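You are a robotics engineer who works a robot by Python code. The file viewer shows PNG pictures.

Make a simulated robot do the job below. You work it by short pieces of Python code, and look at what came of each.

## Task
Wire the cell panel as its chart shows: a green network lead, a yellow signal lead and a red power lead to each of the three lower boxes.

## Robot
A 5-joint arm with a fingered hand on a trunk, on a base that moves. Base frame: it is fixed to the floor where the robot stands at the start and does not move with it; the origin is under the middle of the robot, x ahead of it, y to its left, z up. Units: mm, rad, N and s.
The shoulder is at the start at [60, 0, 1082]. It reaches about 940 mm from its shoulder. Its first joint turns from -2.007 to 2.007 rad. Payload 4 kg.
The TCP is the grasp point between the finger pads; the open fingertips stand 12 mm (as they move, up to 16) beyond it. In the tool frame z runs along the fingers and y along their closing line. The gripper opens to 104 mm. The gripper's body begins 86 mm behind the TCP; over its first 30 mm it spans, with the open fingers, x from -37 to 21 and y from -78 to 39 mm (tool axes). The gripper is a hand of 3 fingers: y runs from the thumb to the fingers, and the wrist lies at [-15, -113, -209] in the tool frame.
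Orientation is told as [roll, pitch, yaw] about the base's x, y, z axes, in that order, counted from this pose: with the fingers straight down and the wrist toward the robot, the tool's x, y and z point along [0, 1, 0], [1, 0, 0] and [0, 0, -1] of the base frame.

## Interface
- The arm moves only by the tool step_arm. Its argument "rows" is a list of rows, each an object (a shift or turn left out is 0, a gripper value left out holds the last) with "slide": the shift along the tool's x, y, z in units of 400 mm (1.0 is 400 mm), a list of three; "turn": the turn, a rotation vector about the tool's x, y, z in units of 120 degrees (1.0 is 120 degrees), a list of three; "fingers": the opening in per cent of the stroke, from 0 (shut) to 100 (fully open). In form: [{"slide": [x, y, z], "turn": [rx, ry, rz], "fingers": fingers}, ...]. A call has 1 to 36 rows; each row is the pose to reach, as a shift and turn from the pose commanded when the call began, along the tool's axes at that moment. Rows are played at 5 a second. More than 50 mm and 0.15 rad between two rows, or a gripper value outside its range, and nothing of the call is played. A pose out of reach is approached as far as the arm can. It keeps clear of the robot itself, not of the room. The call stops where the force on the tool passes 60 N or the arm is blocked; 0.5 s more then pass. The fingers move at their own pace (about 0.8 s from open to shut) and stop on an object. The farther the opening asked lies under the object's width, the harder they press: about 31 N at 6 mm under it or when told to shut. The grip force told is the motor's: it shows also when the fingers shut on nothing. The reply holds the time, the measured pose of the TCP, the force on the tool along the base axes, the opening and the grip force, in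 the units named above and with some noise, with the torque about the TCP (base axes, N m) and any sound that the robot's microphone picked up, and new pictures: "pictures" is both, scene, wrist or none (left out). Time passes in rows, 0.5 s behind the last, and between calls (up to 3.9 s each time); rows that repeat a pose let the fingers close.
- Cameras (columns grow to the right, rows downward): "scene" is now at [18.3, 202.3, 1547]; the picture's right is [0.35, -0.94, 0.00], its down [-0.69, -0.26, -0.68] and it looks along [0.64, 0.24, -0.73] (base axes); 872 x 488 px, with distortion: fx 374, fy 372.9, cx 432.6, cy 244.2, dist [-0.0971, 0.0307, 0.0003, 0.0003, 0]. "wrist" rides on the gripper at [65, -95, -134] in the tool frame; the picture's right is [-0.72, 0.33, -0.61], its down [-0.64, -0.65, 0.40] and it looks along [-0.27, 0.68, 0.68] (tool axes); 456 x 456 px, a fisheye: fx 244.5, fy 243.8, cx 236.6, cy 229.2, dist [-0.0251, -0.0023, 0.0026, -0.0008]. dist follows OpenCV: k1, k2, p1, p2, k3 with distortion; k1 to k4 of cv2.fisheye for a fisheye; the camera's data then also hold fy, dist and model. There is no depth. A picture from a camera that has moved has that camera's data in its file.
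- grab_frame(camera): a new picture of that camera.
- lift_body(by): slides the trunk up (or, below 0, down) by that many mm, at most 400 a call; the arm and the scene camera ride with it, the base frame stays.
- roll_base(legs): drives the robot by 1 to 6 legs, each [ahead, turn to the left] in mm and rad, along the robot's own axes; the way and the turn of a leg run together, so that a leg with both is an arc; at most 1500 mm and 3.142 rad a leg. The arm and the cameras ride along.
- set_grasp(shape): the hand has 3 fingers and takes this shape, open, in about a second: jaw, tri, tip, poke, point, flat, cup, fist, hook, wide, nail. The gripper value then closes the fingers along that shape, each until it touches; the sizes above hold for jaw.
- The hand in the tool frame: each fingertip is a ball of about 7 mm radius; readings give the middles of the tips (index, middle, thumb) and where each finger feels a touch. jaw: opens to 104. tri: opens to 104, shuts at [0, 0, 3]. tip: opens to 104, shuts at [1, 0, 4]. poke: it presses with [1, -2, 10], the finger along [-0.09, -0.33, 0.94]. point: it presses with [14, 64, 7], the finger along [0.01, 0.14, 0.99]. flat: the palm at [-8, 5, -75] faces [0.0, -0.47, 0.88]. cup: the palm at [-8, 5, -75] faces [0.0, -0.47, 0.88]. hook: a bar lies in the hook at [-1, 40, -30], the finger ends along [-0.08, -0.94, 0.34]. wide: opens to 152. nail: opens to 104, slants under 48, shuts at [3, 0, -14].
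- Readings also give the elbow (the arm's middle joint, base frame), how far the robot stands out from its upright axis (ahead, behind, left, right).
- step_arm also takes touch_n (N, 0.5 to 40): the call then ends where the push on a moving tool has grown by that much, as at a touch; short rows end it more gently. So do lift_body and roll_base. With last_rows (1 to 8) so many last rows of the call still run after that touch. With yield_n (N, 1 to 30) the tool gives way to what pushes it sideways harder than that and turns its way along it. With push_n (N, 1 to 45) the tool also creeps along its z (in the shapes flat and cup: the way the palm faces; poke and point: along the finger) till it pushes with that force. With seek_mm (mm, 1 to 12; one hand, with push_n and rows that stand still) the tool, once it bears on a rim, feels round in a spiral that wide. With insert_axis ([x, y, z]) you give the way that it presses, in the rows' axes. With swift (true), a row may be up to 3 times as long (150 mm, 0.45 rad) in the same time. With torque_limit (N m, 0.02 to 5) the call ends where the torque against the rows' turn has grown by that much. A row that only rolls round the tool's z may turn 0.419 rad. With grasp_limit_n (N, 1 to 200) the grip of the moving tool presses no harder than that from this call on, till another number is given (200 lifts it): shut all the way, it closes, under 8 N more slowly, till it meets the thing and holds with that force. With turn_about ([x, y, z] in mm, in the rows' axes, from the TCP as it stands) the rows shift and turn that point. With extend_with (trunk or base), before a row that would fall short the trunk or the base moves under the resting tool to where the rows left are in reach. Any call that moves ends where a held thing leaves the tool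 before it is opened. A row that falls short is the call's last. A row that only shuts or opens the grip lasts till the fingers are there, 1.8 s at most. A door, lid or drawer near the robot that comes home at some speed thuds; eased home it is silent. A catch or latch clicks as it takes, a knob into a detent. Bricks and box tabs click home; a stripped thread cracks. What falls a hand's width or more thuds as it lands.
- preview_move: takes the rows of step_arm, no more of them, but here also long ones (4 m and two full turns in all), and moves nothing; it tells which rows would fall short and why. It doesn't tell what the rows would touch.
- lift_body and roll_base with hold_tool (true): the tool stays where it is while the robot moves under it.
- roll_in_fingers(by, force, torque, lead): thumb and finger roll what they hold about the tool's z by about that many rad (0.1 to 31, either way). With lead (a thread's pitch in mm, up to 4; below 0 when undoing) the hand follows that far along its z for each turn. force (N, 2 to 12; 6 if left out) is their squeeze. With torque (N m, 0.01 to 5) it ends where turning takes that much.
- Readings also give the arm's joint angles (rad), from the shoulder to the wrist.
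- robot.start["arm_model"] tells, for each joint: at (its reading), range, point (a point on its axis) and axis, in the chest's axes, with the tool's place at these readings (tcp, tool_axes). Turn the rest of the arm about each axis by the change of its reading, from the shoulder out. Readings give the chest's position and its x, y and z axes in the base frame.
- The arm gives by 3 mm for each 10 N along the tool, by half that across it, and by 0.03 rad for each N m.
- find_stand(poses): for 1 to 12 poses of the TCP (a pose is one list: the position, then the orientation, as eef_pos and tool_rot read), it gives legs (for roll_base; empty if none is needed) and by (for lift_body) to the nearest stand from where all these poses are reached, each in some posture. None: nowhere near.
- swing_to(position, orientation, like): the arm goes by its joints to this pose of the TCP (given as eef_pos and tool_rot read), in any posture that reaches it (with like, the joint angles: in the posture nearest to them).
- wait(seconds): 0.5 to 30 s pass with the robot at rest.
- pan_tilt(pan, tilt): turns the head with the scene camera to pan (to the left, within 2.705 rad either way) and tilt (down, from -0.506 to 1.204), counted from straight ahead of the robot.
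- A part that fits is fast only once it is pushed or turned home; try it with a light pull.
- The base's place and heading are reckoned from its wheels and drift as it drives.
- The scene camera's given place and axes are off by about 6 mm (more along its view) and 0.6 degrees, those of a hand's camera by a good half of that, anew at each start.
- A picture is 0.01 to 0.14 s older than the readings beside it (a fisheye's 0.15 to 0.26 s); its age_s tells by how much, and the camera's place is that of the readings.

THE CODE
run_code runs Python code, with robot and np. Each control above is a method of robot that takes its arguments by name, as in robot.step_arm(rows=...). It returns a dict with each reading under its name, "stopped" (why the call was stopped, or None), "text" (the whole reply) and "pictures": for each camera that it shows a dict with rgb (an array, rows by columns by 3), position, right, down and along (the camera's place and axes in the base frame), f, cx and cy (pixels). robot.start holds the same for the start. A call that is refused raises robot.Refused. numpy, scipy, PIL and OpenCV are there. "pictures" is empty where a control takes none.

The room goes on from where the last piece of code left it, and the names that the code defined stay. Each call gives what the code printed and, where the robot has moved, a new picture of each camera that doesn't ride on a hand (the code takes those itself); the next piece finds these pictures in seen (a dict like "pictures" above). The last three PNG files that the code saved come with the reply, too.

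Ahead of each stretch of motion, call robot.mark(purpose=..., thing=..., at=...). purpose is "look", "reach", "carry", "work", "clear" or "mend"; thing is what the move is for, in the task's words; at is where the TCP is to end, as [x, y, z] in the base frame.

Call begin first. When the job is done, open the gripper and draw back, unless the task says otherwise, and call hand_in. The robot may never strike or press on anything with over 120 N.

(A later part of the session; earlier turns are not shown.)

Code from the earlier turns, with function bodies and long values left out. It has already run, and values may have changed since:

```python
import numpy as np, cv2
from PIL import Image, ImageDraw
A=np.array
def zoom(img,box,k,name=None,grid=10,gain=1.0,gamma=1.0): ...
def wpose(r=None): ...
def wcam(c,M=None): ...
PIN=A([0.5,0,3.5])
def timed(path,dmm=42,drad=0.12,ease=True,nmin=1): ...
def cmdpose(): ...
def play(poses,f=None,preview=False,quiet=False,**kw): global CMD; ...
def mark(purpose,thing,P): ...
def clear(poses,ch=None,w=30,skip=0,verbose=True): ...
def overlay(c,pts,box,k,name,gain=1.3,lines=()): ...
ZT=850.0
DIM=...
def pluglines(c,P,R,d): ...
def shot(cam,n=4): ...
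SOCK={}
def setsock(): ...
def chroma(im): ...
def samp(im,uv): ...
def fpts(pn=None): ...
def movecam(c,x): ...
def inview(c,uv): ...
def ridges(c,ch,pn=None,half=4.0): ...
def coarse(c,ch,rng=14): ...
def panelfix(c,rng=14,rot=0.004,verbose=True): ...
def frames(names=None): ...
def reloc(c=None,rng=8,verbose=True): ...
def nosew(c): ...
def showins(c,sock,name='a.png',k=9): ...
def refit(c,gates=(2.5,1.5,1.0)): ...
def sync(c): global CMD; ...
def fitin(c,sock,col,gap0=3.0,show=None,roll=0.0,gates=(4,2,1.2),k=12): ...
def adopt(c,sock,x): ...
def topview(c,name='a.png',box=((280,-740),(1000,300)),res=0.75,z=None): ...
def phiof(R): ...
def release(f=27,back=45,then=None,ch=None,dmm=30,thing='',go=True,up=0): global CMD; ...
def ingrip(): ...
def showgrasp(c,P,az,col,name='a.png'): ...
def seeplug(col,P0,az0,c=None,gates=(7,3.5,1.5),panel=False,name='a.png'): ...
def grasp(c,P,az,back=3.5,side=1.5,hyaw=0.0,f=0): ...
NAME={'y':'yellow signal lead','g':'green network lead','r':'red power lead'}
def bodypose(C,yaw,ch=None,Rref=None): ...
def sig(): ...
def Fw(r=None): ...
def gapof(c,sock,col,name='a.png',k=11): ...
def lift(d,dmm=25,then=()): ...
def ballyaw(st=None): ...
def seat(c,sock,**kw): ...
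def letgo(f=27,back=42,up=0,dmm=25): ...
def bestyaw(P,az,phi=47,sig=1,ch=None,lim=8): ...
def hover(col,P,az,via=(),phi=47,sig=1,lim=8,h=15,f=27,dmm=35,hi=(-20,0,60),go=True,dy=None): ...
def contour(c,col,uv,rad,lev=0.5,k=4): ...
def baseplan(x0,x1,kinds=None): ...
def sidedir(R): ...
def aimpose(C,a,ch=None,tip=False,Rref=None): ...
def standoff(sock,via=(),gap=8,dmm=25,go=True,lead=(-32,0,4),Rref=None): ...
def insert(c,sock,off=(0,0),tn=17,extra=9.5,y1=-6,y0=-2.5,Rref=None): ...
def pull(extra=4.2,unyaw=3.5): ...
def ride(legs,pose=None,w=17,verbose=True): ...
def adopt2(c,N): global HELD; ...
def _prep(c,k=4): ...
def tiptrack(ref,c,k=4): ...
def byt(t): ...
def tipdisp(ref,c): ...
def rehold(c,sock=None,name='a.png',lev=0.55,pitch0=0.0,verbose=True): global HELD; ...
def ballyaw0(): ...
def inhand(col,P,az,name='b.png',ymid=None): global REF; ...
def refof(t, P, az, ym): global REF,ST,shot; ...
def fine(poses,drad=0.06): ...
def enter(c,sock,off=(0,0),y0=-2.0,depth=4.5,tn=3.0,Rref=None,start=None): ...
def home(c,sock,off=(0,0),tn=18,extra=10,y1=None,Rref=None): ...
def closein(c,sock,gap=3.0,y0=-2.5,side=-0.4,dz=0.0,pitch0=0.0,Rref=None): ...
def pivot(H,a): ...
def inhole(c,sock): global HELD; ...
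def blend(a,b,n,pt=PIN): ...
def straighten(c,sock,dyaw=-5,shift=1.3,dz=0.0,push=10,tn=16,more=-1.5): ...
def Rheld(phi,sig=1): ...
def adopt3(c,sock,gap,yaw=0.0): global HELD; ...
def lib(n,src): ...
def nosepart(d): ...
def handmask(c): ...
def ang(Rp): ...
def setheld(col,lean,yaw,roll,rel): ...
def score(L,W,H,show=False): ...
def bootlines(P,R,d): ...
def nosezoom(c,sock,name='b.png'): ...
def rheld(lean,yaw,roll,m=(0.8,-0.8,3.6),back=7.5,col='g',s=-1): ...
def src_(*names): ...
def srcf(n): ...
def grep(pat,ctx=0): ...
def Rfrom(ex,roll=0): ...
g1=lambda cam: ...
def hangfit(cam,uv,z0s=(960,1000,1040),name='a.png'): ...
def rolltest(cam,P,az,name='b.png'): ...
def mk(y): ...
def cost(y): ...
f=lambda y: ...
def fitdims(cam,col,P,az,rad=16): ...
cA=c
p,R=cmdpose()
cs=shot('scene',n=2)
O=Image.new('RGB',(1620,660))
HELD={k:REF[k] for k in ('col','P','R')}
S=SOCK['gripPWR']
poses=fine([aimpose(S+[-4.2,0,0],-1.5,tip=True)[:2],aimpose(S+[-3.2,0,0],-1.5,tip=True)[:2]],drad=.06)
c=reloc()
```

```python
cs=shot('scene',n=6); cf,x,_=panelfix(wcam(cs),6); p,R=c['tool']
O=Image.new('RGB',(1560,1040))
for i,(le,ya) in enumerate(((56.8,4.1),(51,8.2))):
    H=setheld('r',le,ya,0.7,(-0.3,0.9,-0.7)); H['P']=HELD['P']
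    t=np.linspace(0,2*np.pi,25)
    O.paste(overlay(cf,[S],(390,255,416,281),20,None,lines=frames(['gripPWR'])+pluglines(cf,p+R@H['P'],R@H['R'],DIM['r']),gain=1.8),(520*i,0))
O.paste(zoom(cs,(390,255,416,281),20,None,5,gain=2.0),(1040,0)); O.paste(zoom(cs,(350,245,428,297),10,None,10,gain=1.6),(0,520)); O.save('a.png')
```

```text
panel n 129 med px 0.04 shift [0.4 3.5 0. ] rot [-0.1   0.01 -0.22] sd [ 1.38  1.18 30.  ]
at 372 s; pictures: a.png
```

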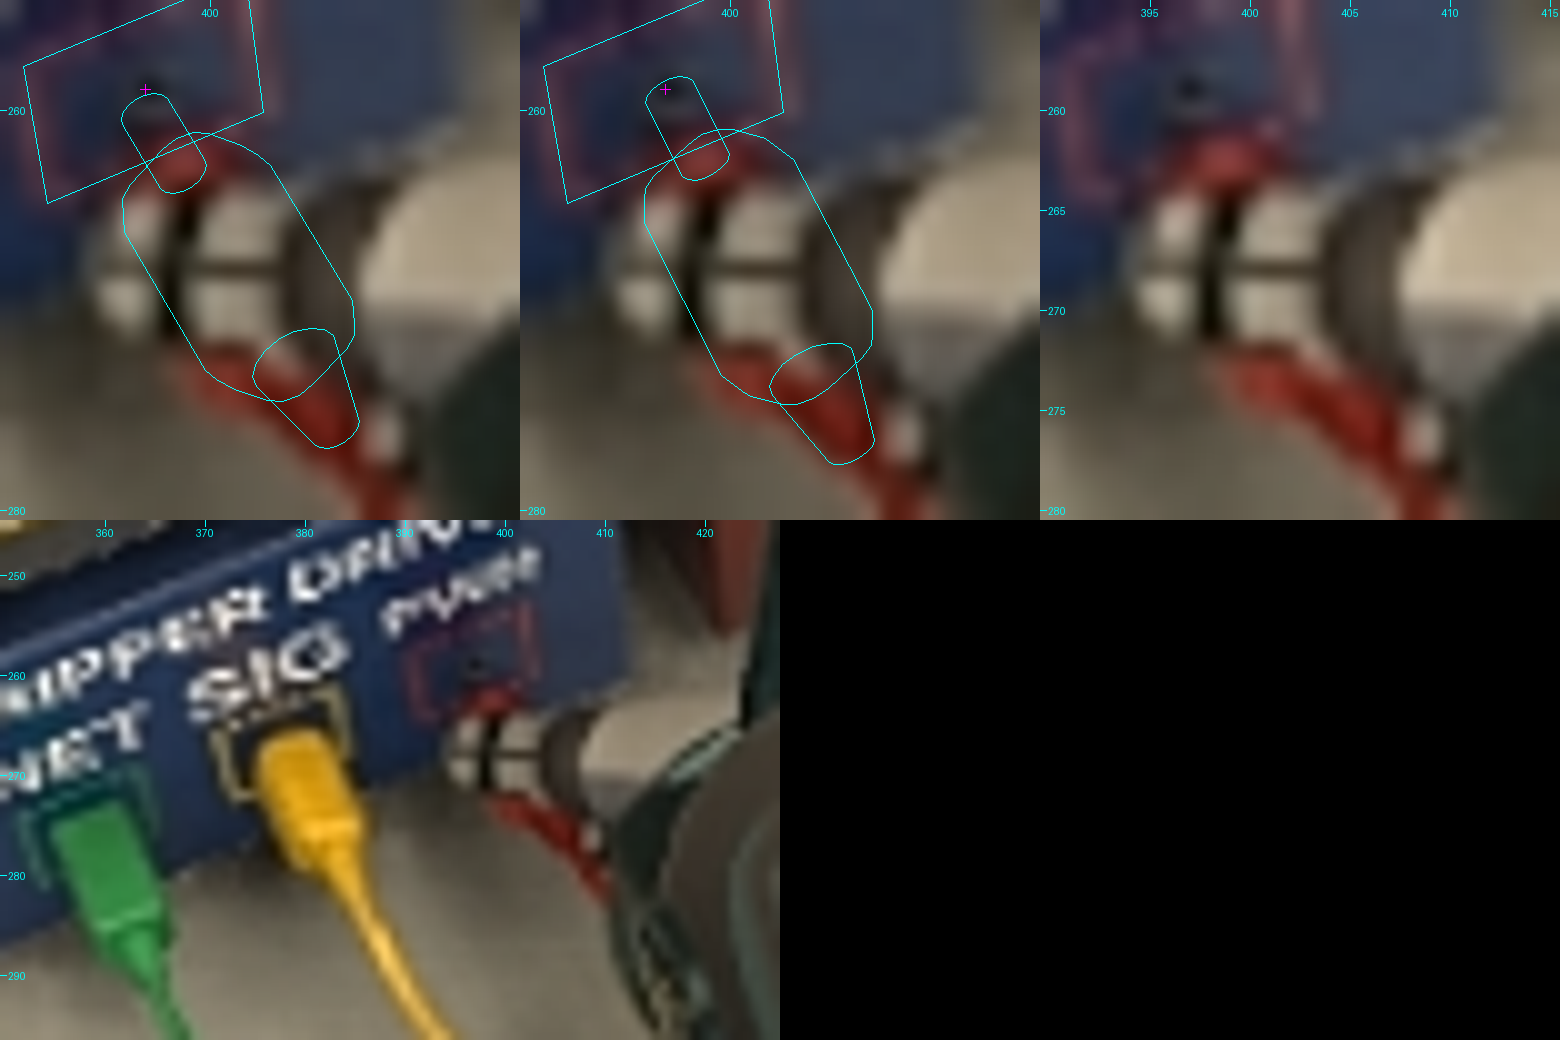

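```python
H=setheld('r',54,6.1,0.7,(-0.3,0.9,-0.7)); H['P']=HELD['P']; HELD=H; losfix(HELD['P'][1]+0.7); nosestate(c,'gripPWR'); H1=dict(HELD)
sync(c)
poses=fine([aimpose(S+[x,0,0],-1.5,tip=True)[:2] for x in (-2.6,-1.3,0,1.3,2.6,4)])
mark('work',NAME['r'],poses[-1][0]); r=play(poses,touch_n=3)
c=reloc(); nosestate(c,'gripPWR'); refitr(c,'gripPWR',adopt=False)
```

```text
gripPWR nose [-2.   1.1 -0. ] yaw,pitch,roll [-0.8 -1.  50.6] | lean 54.0 yaw 6.1 roll 0.7 pinch rel [-0.7  1.7  0.3]
t 373.8 pinch [ 665.7 -278.5  897.1] F [-0.4  0.1  0.4] M [ 0.02  0.01 -0.01] w 9.7 g 18.6 tips [[7.5, 9.7, 4.1], [-7.2, -2.8, -58.1], [-5.5, -8.3, 1.4]] stop stopped in row 5: the force on the tool changed by as much as was asked; the commanded pose now lies on the row's line, as far along as the tool got
    touch: [[6.2, 10.2, 5.4], -, [-1.9, -3.5, 1.4]]
    joints allow a turn about the tool's z of: [0.0, 0.0]
    stops so far: 1
    stopped in row 5: the force on the tool changed by as much as was asked; the commanded pose now lies on the row's line, as far along as the tool got
    err to aim [-5.1 -0.2  1.2] [-0.23 -0.57 -0.09]
panel n 232 med px 0.11 shift [-0.  -0.2 -1.5] rot [-0.04  0.3  -0.15] sd [0.06 0.08 0.05]
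gripPWR nose [-0.8 -0.1  0.1] yaw,pitch,roll [-0.8 -1.  50.5] | lean 54.0 yaw 6.1 roll 0.7 pinch rel [-0.7  1.7  0.3]
held: lean 56.5 yaw 15.8 roll 6.6 pinch rel [1.8 0.3 1. ] n 84/85 e 0.29 
gripPWR nose [-3.5  4.3  2.9] yaw,pitch,roll [ 7.2  5.  44.6] | lean 56.5 yaw 15.8 roll 6.6 pinch rel [1.8 0.3 1. ]
at 374 s; pictures: scene, a.png
```

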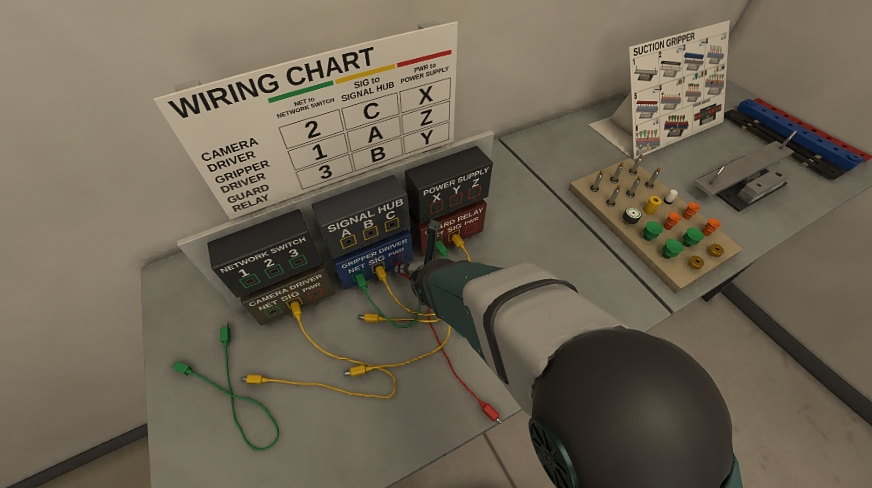

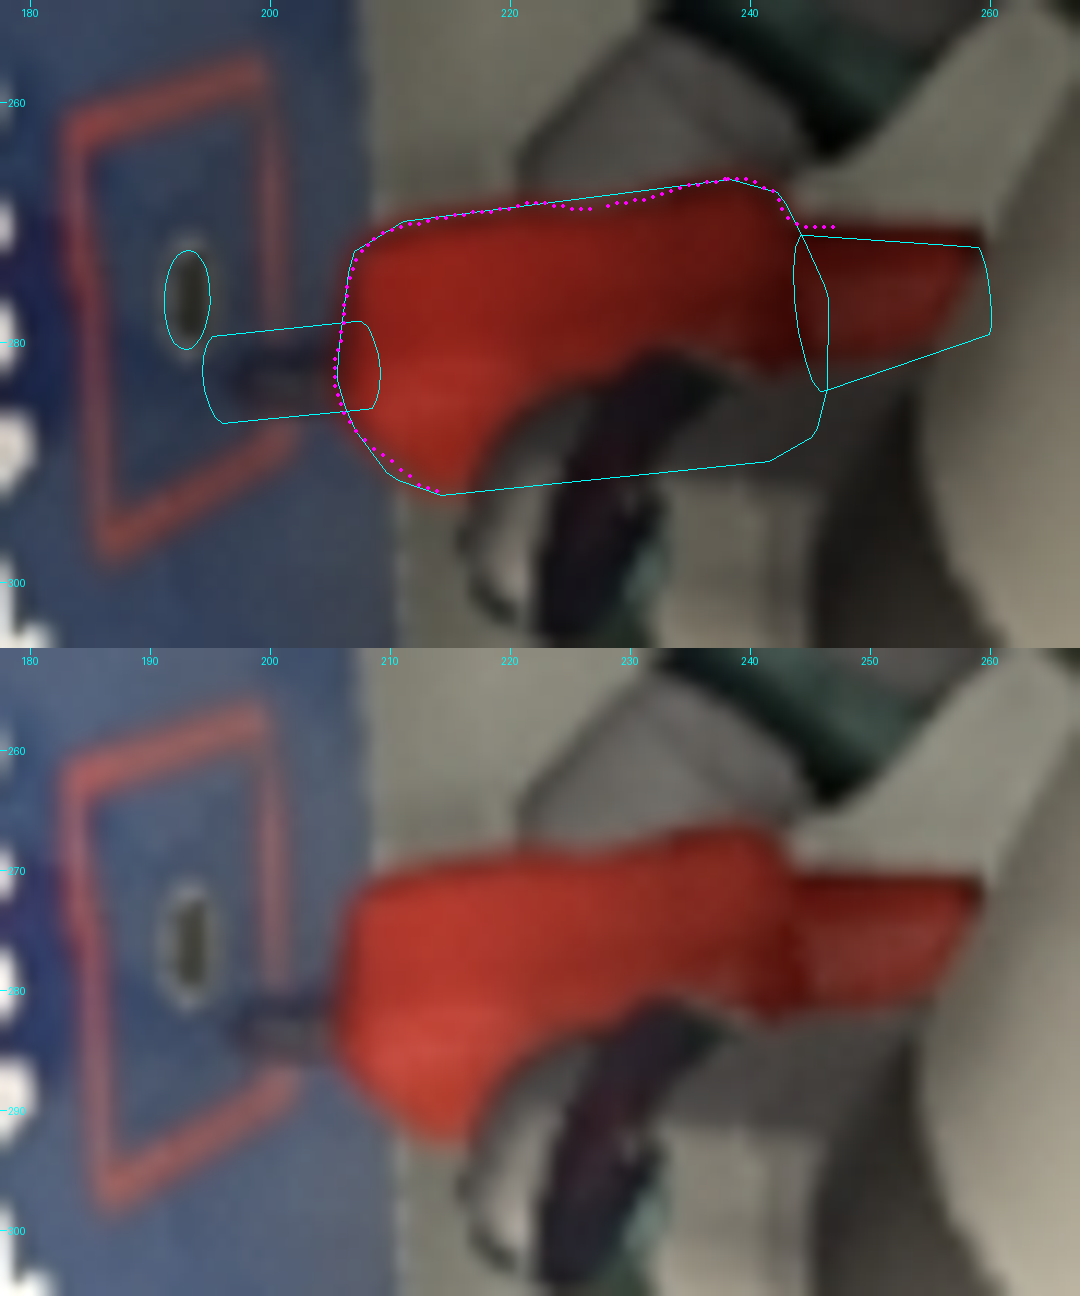

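```python
mark('mend',NAME['r'],[622,-292,ZT+10]); sync(c)
k=key5(); g=flatpose(A([622,-292,ZT+16]),46,38,1); print(g[2]); kg=key5(g[:2])
keys=[(k[0]-12,k[1]-2,k[2]-1,k[3]-2,k[4]-.08),(630,-290,882,42,1.35),kg]
pa=timed(path5(keys),dmm=14,drad=.1); b,qm,rm=clear(pa,w=15); print(len(pa))
r=play(pa,f=0,grasp_limit_n=10,touch_n=4)
c=reloc(); refitr(c,adopt=False,sp=6); zoom(c,(0,0,456,456),2,'b.png',50,gain=1.2); print(key5(wpose()))
```

```text
36.64681468710926
clear {'table': (9.0, 14, 1), 'boxes': (16.5, 0, 1)} qmargin 0.48 reach 0.710
15
t 378.0 pinch [ 619.8 -292.7  866.7] F [-0.2  0.4  0.1] M [-0.02  0.01 -0.04] w 9.6 g 4.2 tips [[0.8, 12.7, 4.4], [-8.7, -2.9, -57.8], [-3.0, -10.8, 3.6]] stop None
    touch: [[1.5, 11.3, 4.2], -, [-2.4, -4.7, 2.5]]
    joints allow a turn about the tool's z of: [0.0, 0.0]
    stops so far: 1
    err to aim [-2.2 -0.7  0.7] [ 0.22 -0.2  -0.32]
panel n 280 med px 0.06 shift [0.4 1.6 1.5] rot [ 0.09  0.19 -0.25] sd [0.1  0.11 0.17]
held: lean 63.1 yaw 6.7 roll 2.8 pinch rel [ 0.2  1.  -0.1] n 83/83 e 0.17 
[ 619.531 -291.358  867.78    33.531    1.05 ]
at 378 s; pictures: scene, a.png, b.png
```

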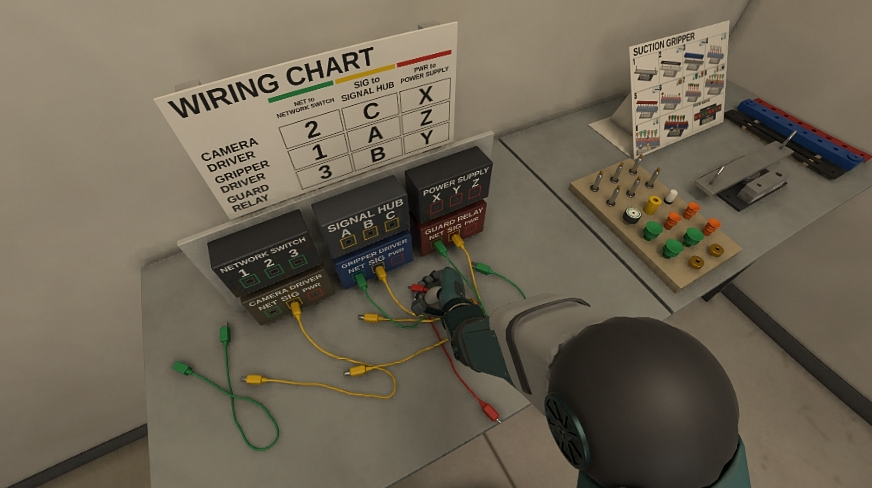

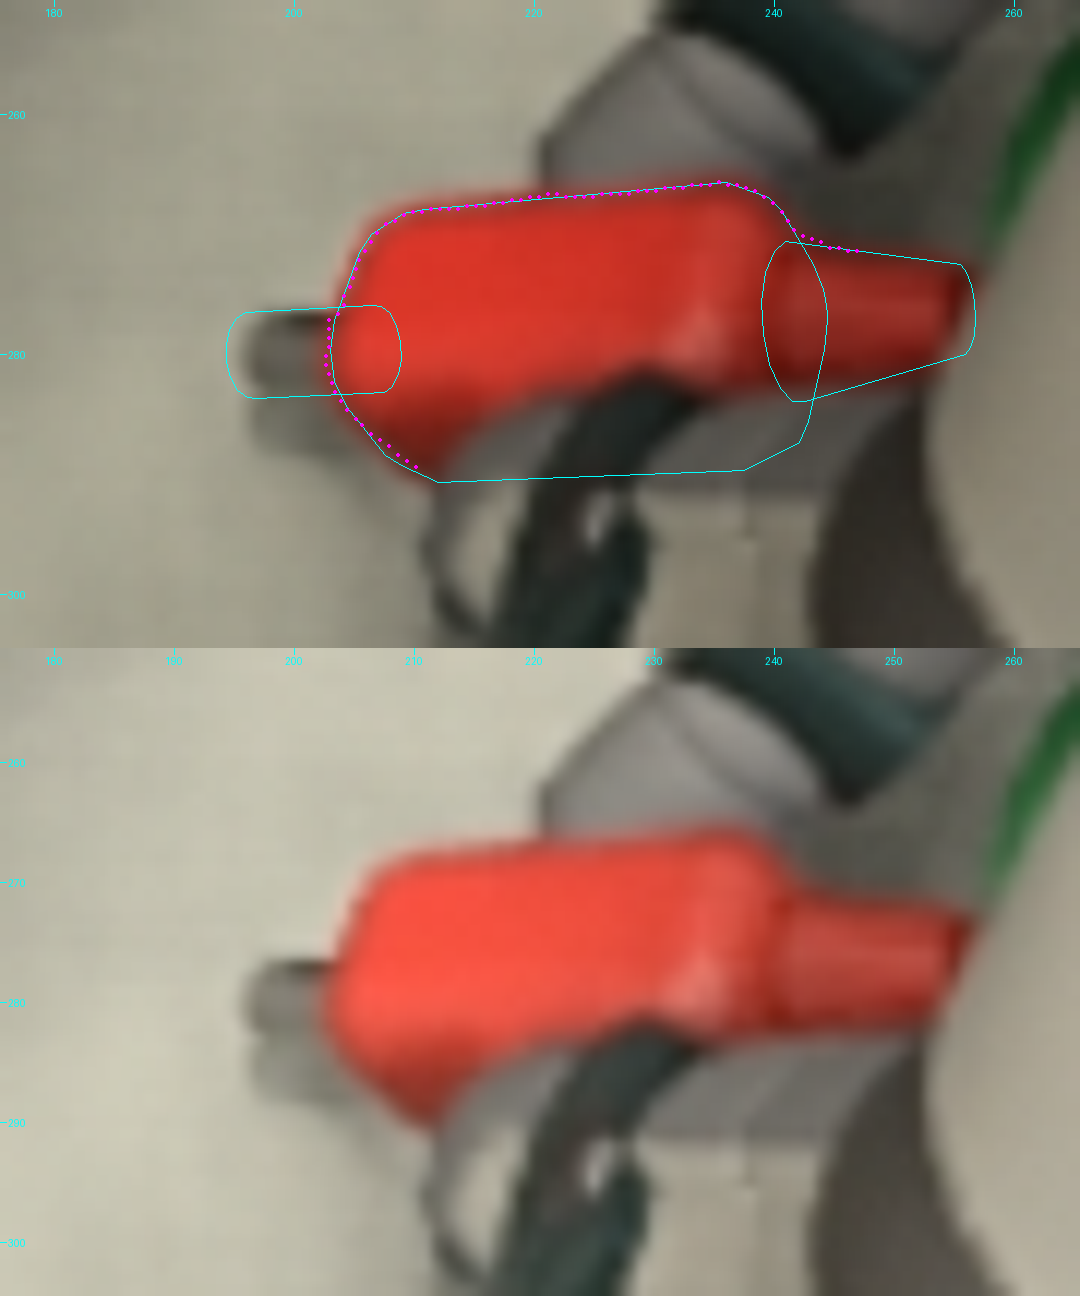

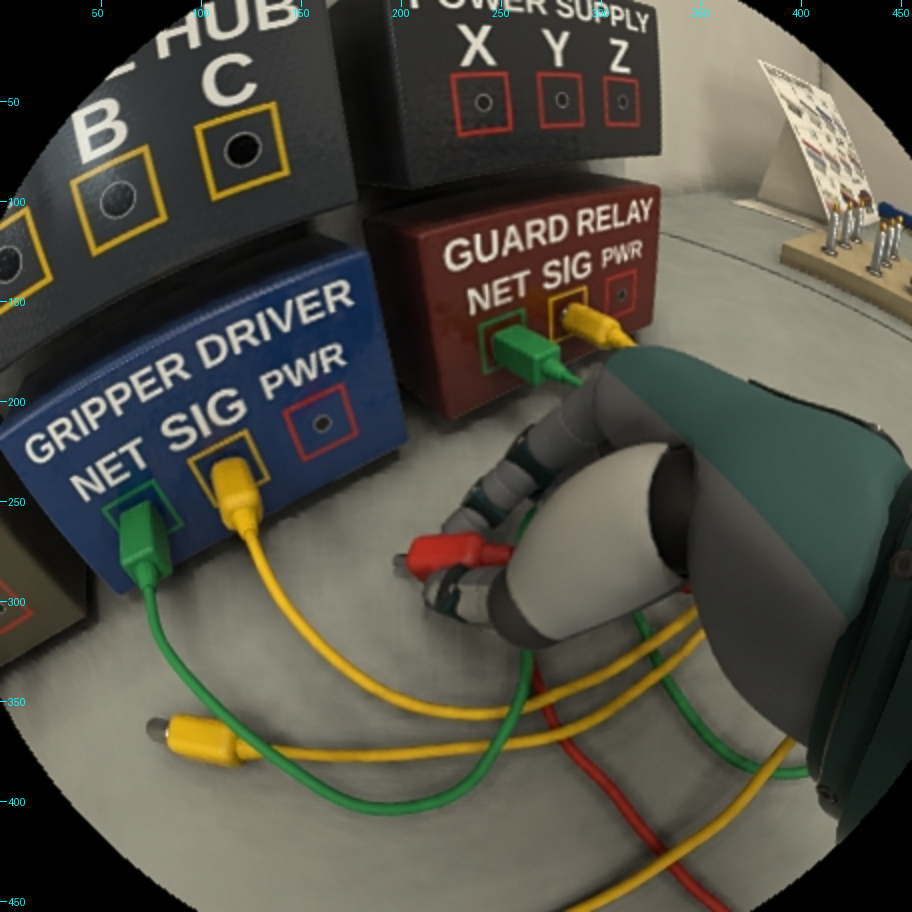

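```python
sync(c); poses=[]
for t,z in ((.3,866.5),(.65,865),(1,863.5),(1,862),(1,860.7),(1,859.5),(1,858.4),(1,857.3),(1,856.2)):
    poses.append(flatpose(A([620+14*t,-292+1*t,z]),46-7*t,38,1)[:2])
r=play(fine(poses),touch_n=3.0); c1=reloc(); print(c1['tool'][0]+c1['tool'][1]@PIN)
p,R=cmdpose(); r=play([(p+[0,0,.8],R)]*2,f=25,grasp_limit_n=200); c=reloc(); print(c['tool'][0]+c['tool'][1]@PIN)
c,P,az=seeplug('r',A([635,-290,ZT+7.4]),42,c=c,name='a.png'); zoom(c1,(150,225,280,335),7,'b.png',20,gain=1.4)
```

```text
t 379.9 pinch [ 634.  -290.2  862.8] F [0.5 0.1 1.8] M [ 0.   -0.03  0.01] w 9.1 g 9.1 tips [[0.9, 11.4, 4.3], [-7.7, -2.8, -58.5], [-3.3, -10.1, 1.8]] stop stopped in row 7: the force on the tool changed by as much as was asked; the commanded pose now lies on the row's line, as far along as the tool got
    touch: [[0.8, 11.7, 3.9], -, [-2.8, -4.9, 2.9]]
    joints allow a turn about the tool's z of: [0.0, 0.0]
    stops so far: 1
    stopped in row 7: the force on the tool changed by as much as was asked; the commanded pose now lies on the row's line, as far along as the tool got
    err to aim [-0.   0.8  6.6] [ 0.02 -0.38  0.06]
panel n 266 med px 0.06 shift [ 2.2 -0.3 -1.5] rot [-0.08  0.22  0.02] sd [0.1  0.09 0.13]
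[ 634.004 -290.519  861.114]
t 381.7 pinch [ 635.8 -290.8  861.2] F [-0.8 -0.   0.3] M [ 0.02 -0.03 -0.02] w 26.4 g 0.1 tips [[1.2, 21.3, 3.9], [-8.9, -4.0, -48.8], [-0.1, -21.2, 2.3]] stop None
    joints allow a turn about the tool's z of: [0.0, 0.0]
    stops so far: 1
    err to aim [ 0.1 -0.1 -0.7] [-0.07  0.17 -0.  ]
panel n 266 med px 0.06 shift [0.5 0.3 0.4] rot [-0.08  0.2   0.  ] sd [0.1  0.09 0.13]
[ 634.008 -290.531  861.196]
plug [ 626.9 -297.   857.4] az 30.0 n 57 e 0.42 pinch rel [9.4 2.  3.8] phi 38.8 hand az 40.6
at 382 s; pictures: scene, a.png, b.png
```

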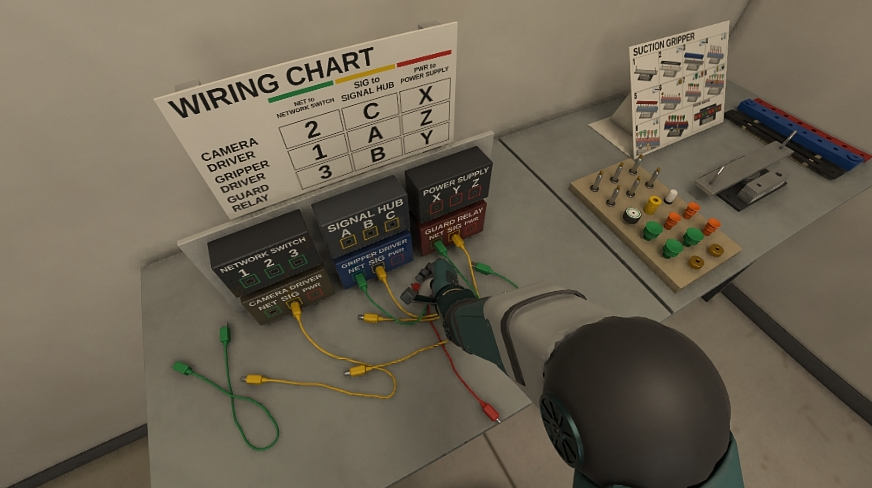

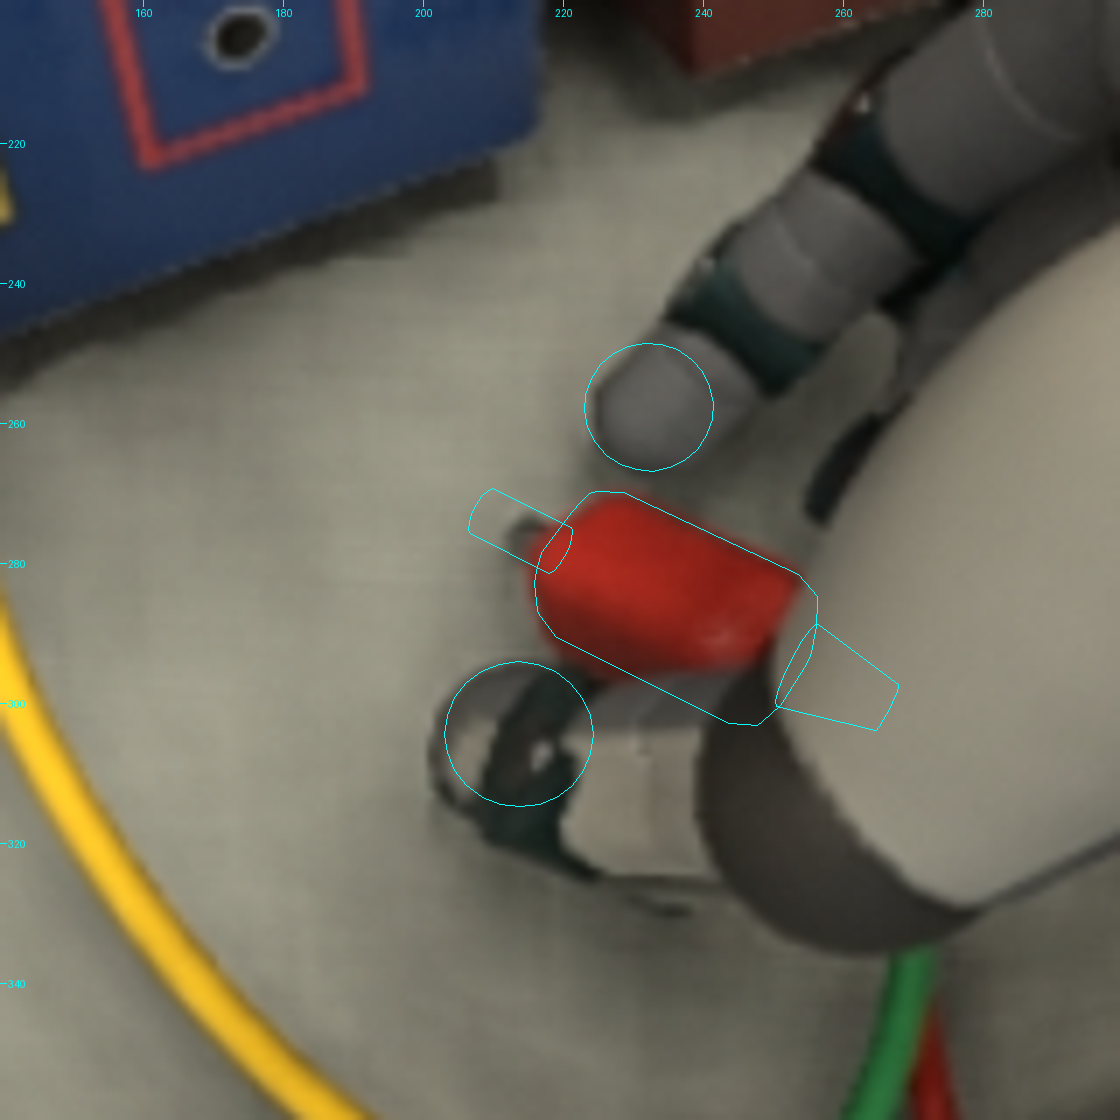

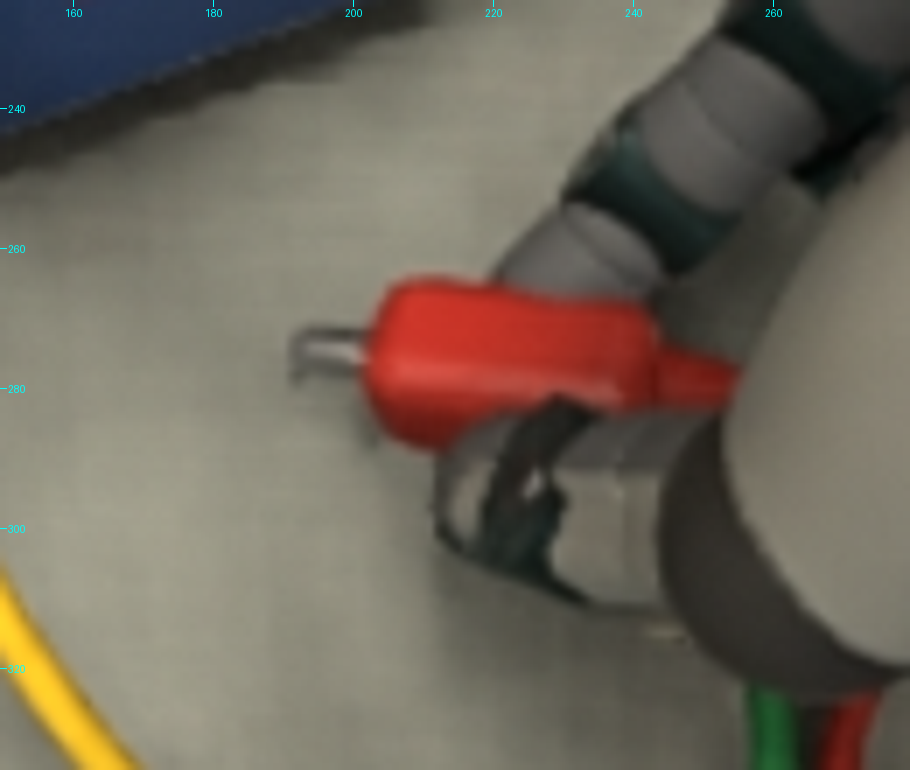

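```python
cP=c; sync(c); k=key5()
pa=timed(path5([(k[0]+2,k[1]+3,k[2]+35,k[3],k[4]),(585,-380,960,45,.9),(520,-500,1000,55,.7)]),dmm=35); clear(pa,w=25)
mark('mend',NAME['r'],pa[-1][0]); r=play(pa,f=27)
cs=shot('scene',n=5); c=shot('wrist'); zoom(cs,(350,255,520,430),8,'a.png',20,gain=1.35); zoom(c,(0,0,456,456),3,'b.png',50,gain=1.2)
```

```text
clear {'table': (15.6, 0, 1), 'boxes': (29.7, 1, 2)} qmargin 0.53 reach 0.688
t 385.2 pinch [ 519.2 -499.8  998.9] F [-0.2  0.6  0.3] M [ 0.   -0.03 -0.04] w 26.4 g 0.0 tips [[0.1, 21.3, 4.2], [-9.7, -4.3, -47.3], [0.4, -21.9, 2.3]] stop None
    joints allow a turn about the tool's z of: [0.0, 0.0]
    stops so far: 1
    err to aim [-0.9  0.2 -1.1] [ 0.06 -0.25 -0.47]
at 385 s; pictures: scene, a.png, b.png
```

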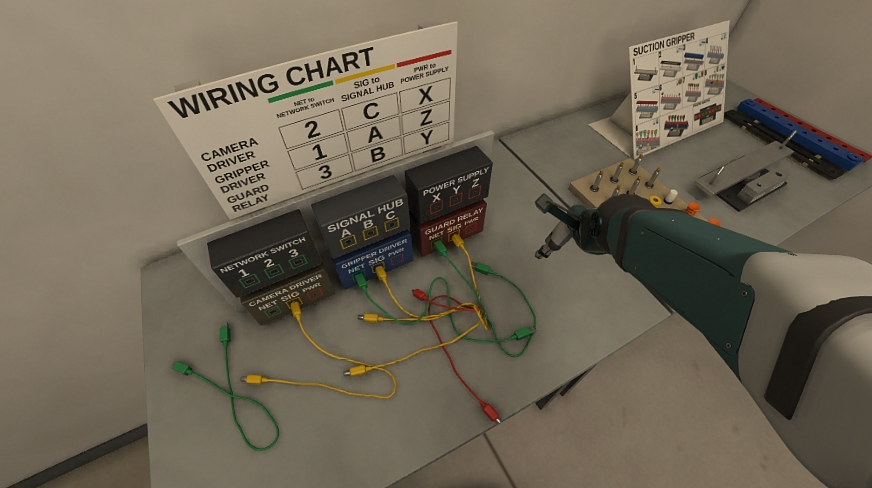

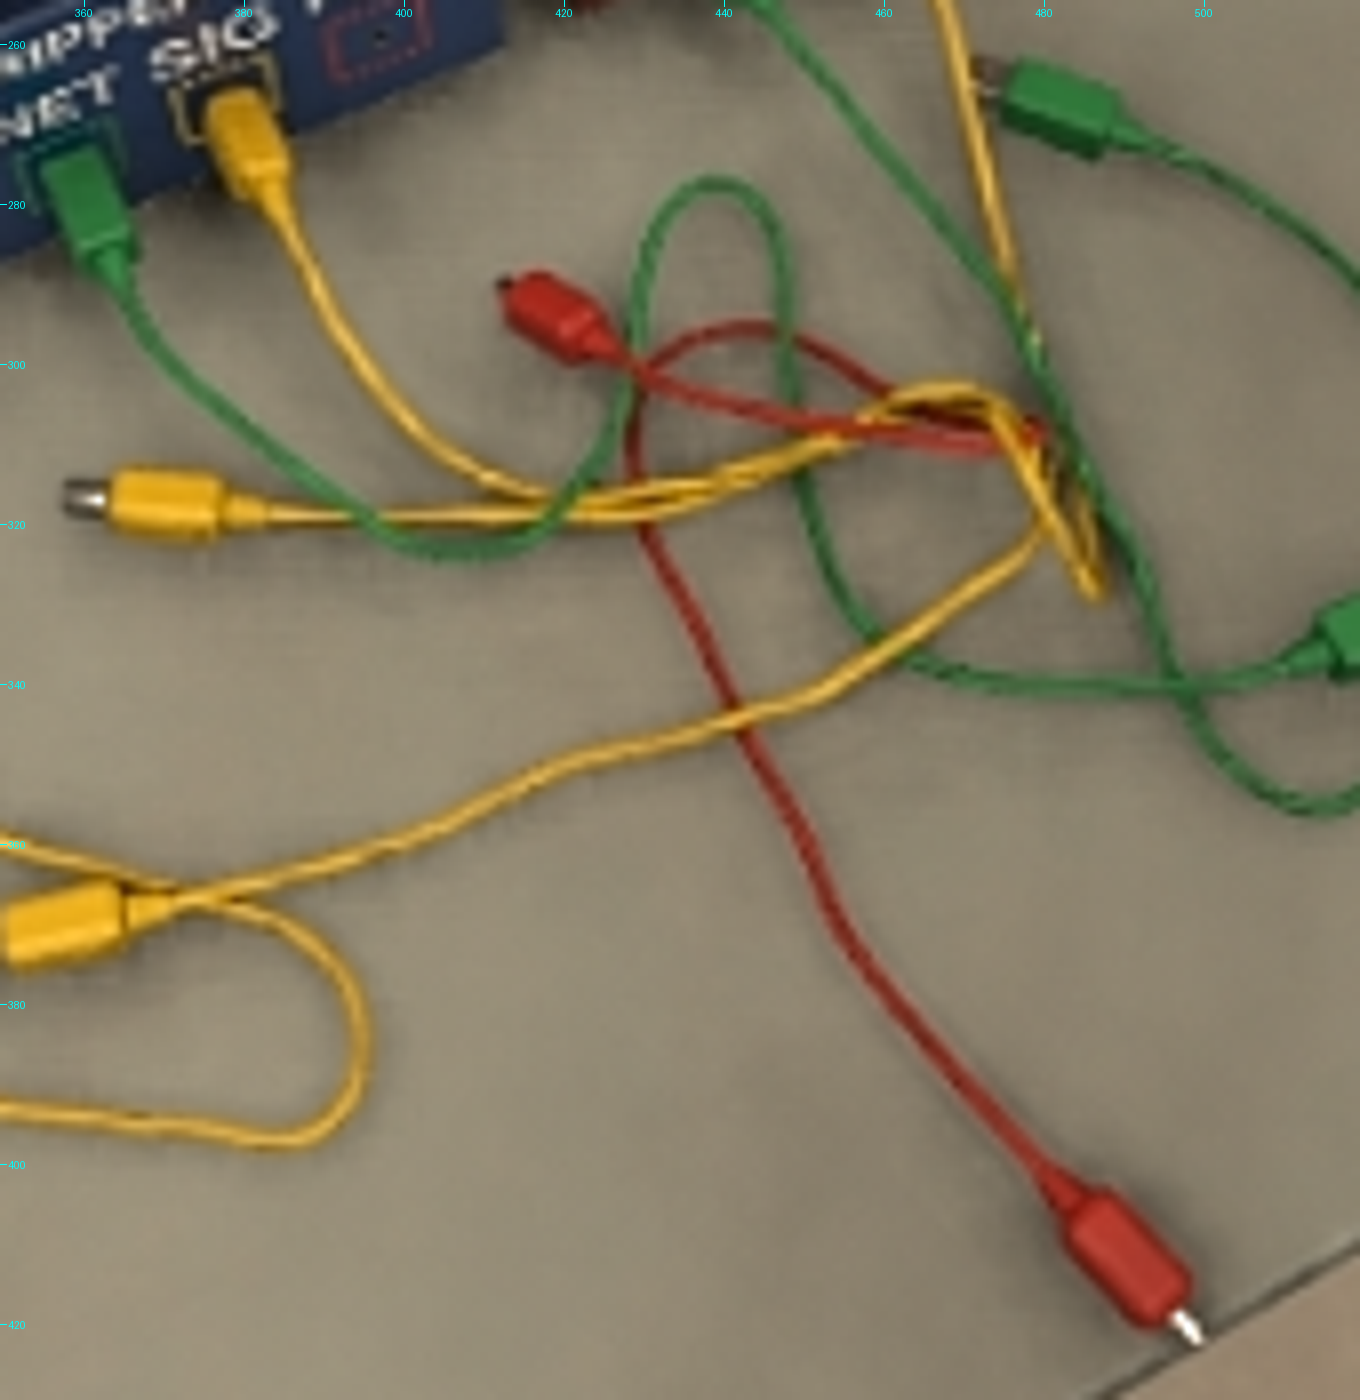

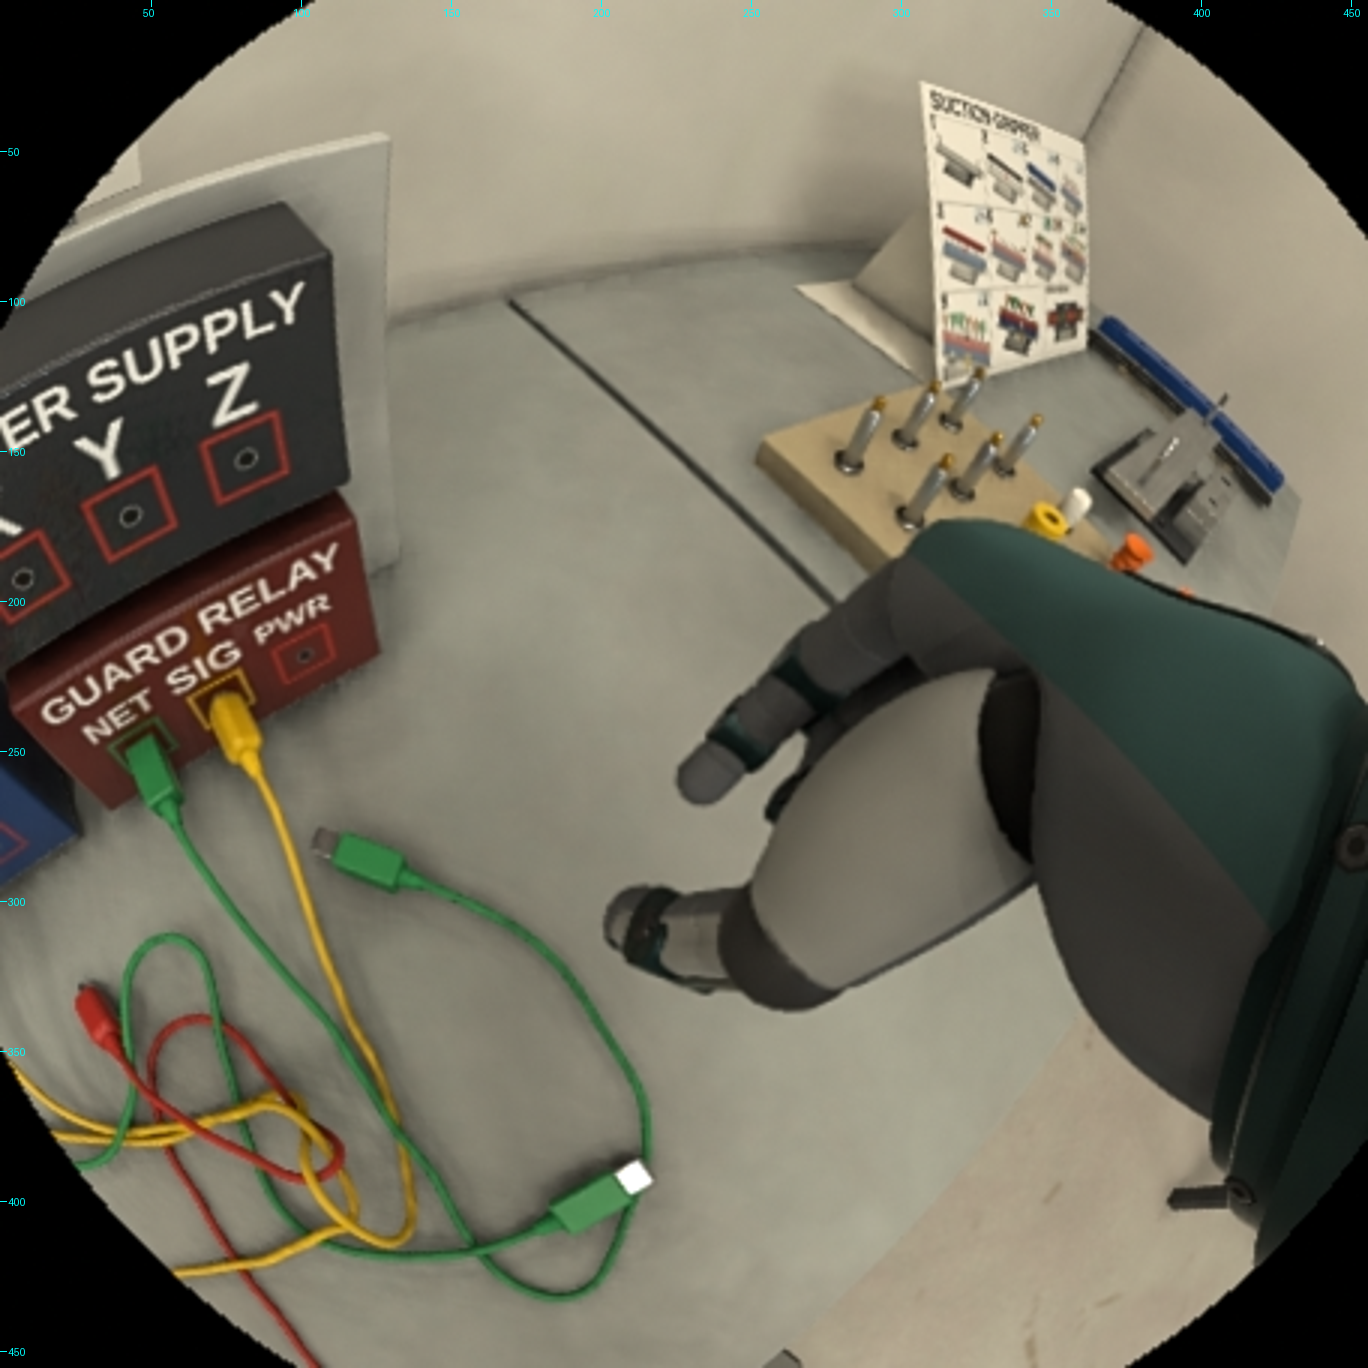

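```python
zoom(c,(10,300,160,440),9,'a.png',20,gain=1.35); zoom(cs,(410,270,500,350),15,'b.png',10,gain=1.35); topview(cs,'c.png',box=((300,-560),(740,-60)),res=.42)
```

```text
at 385 s; pictures: a.png, b.png
```

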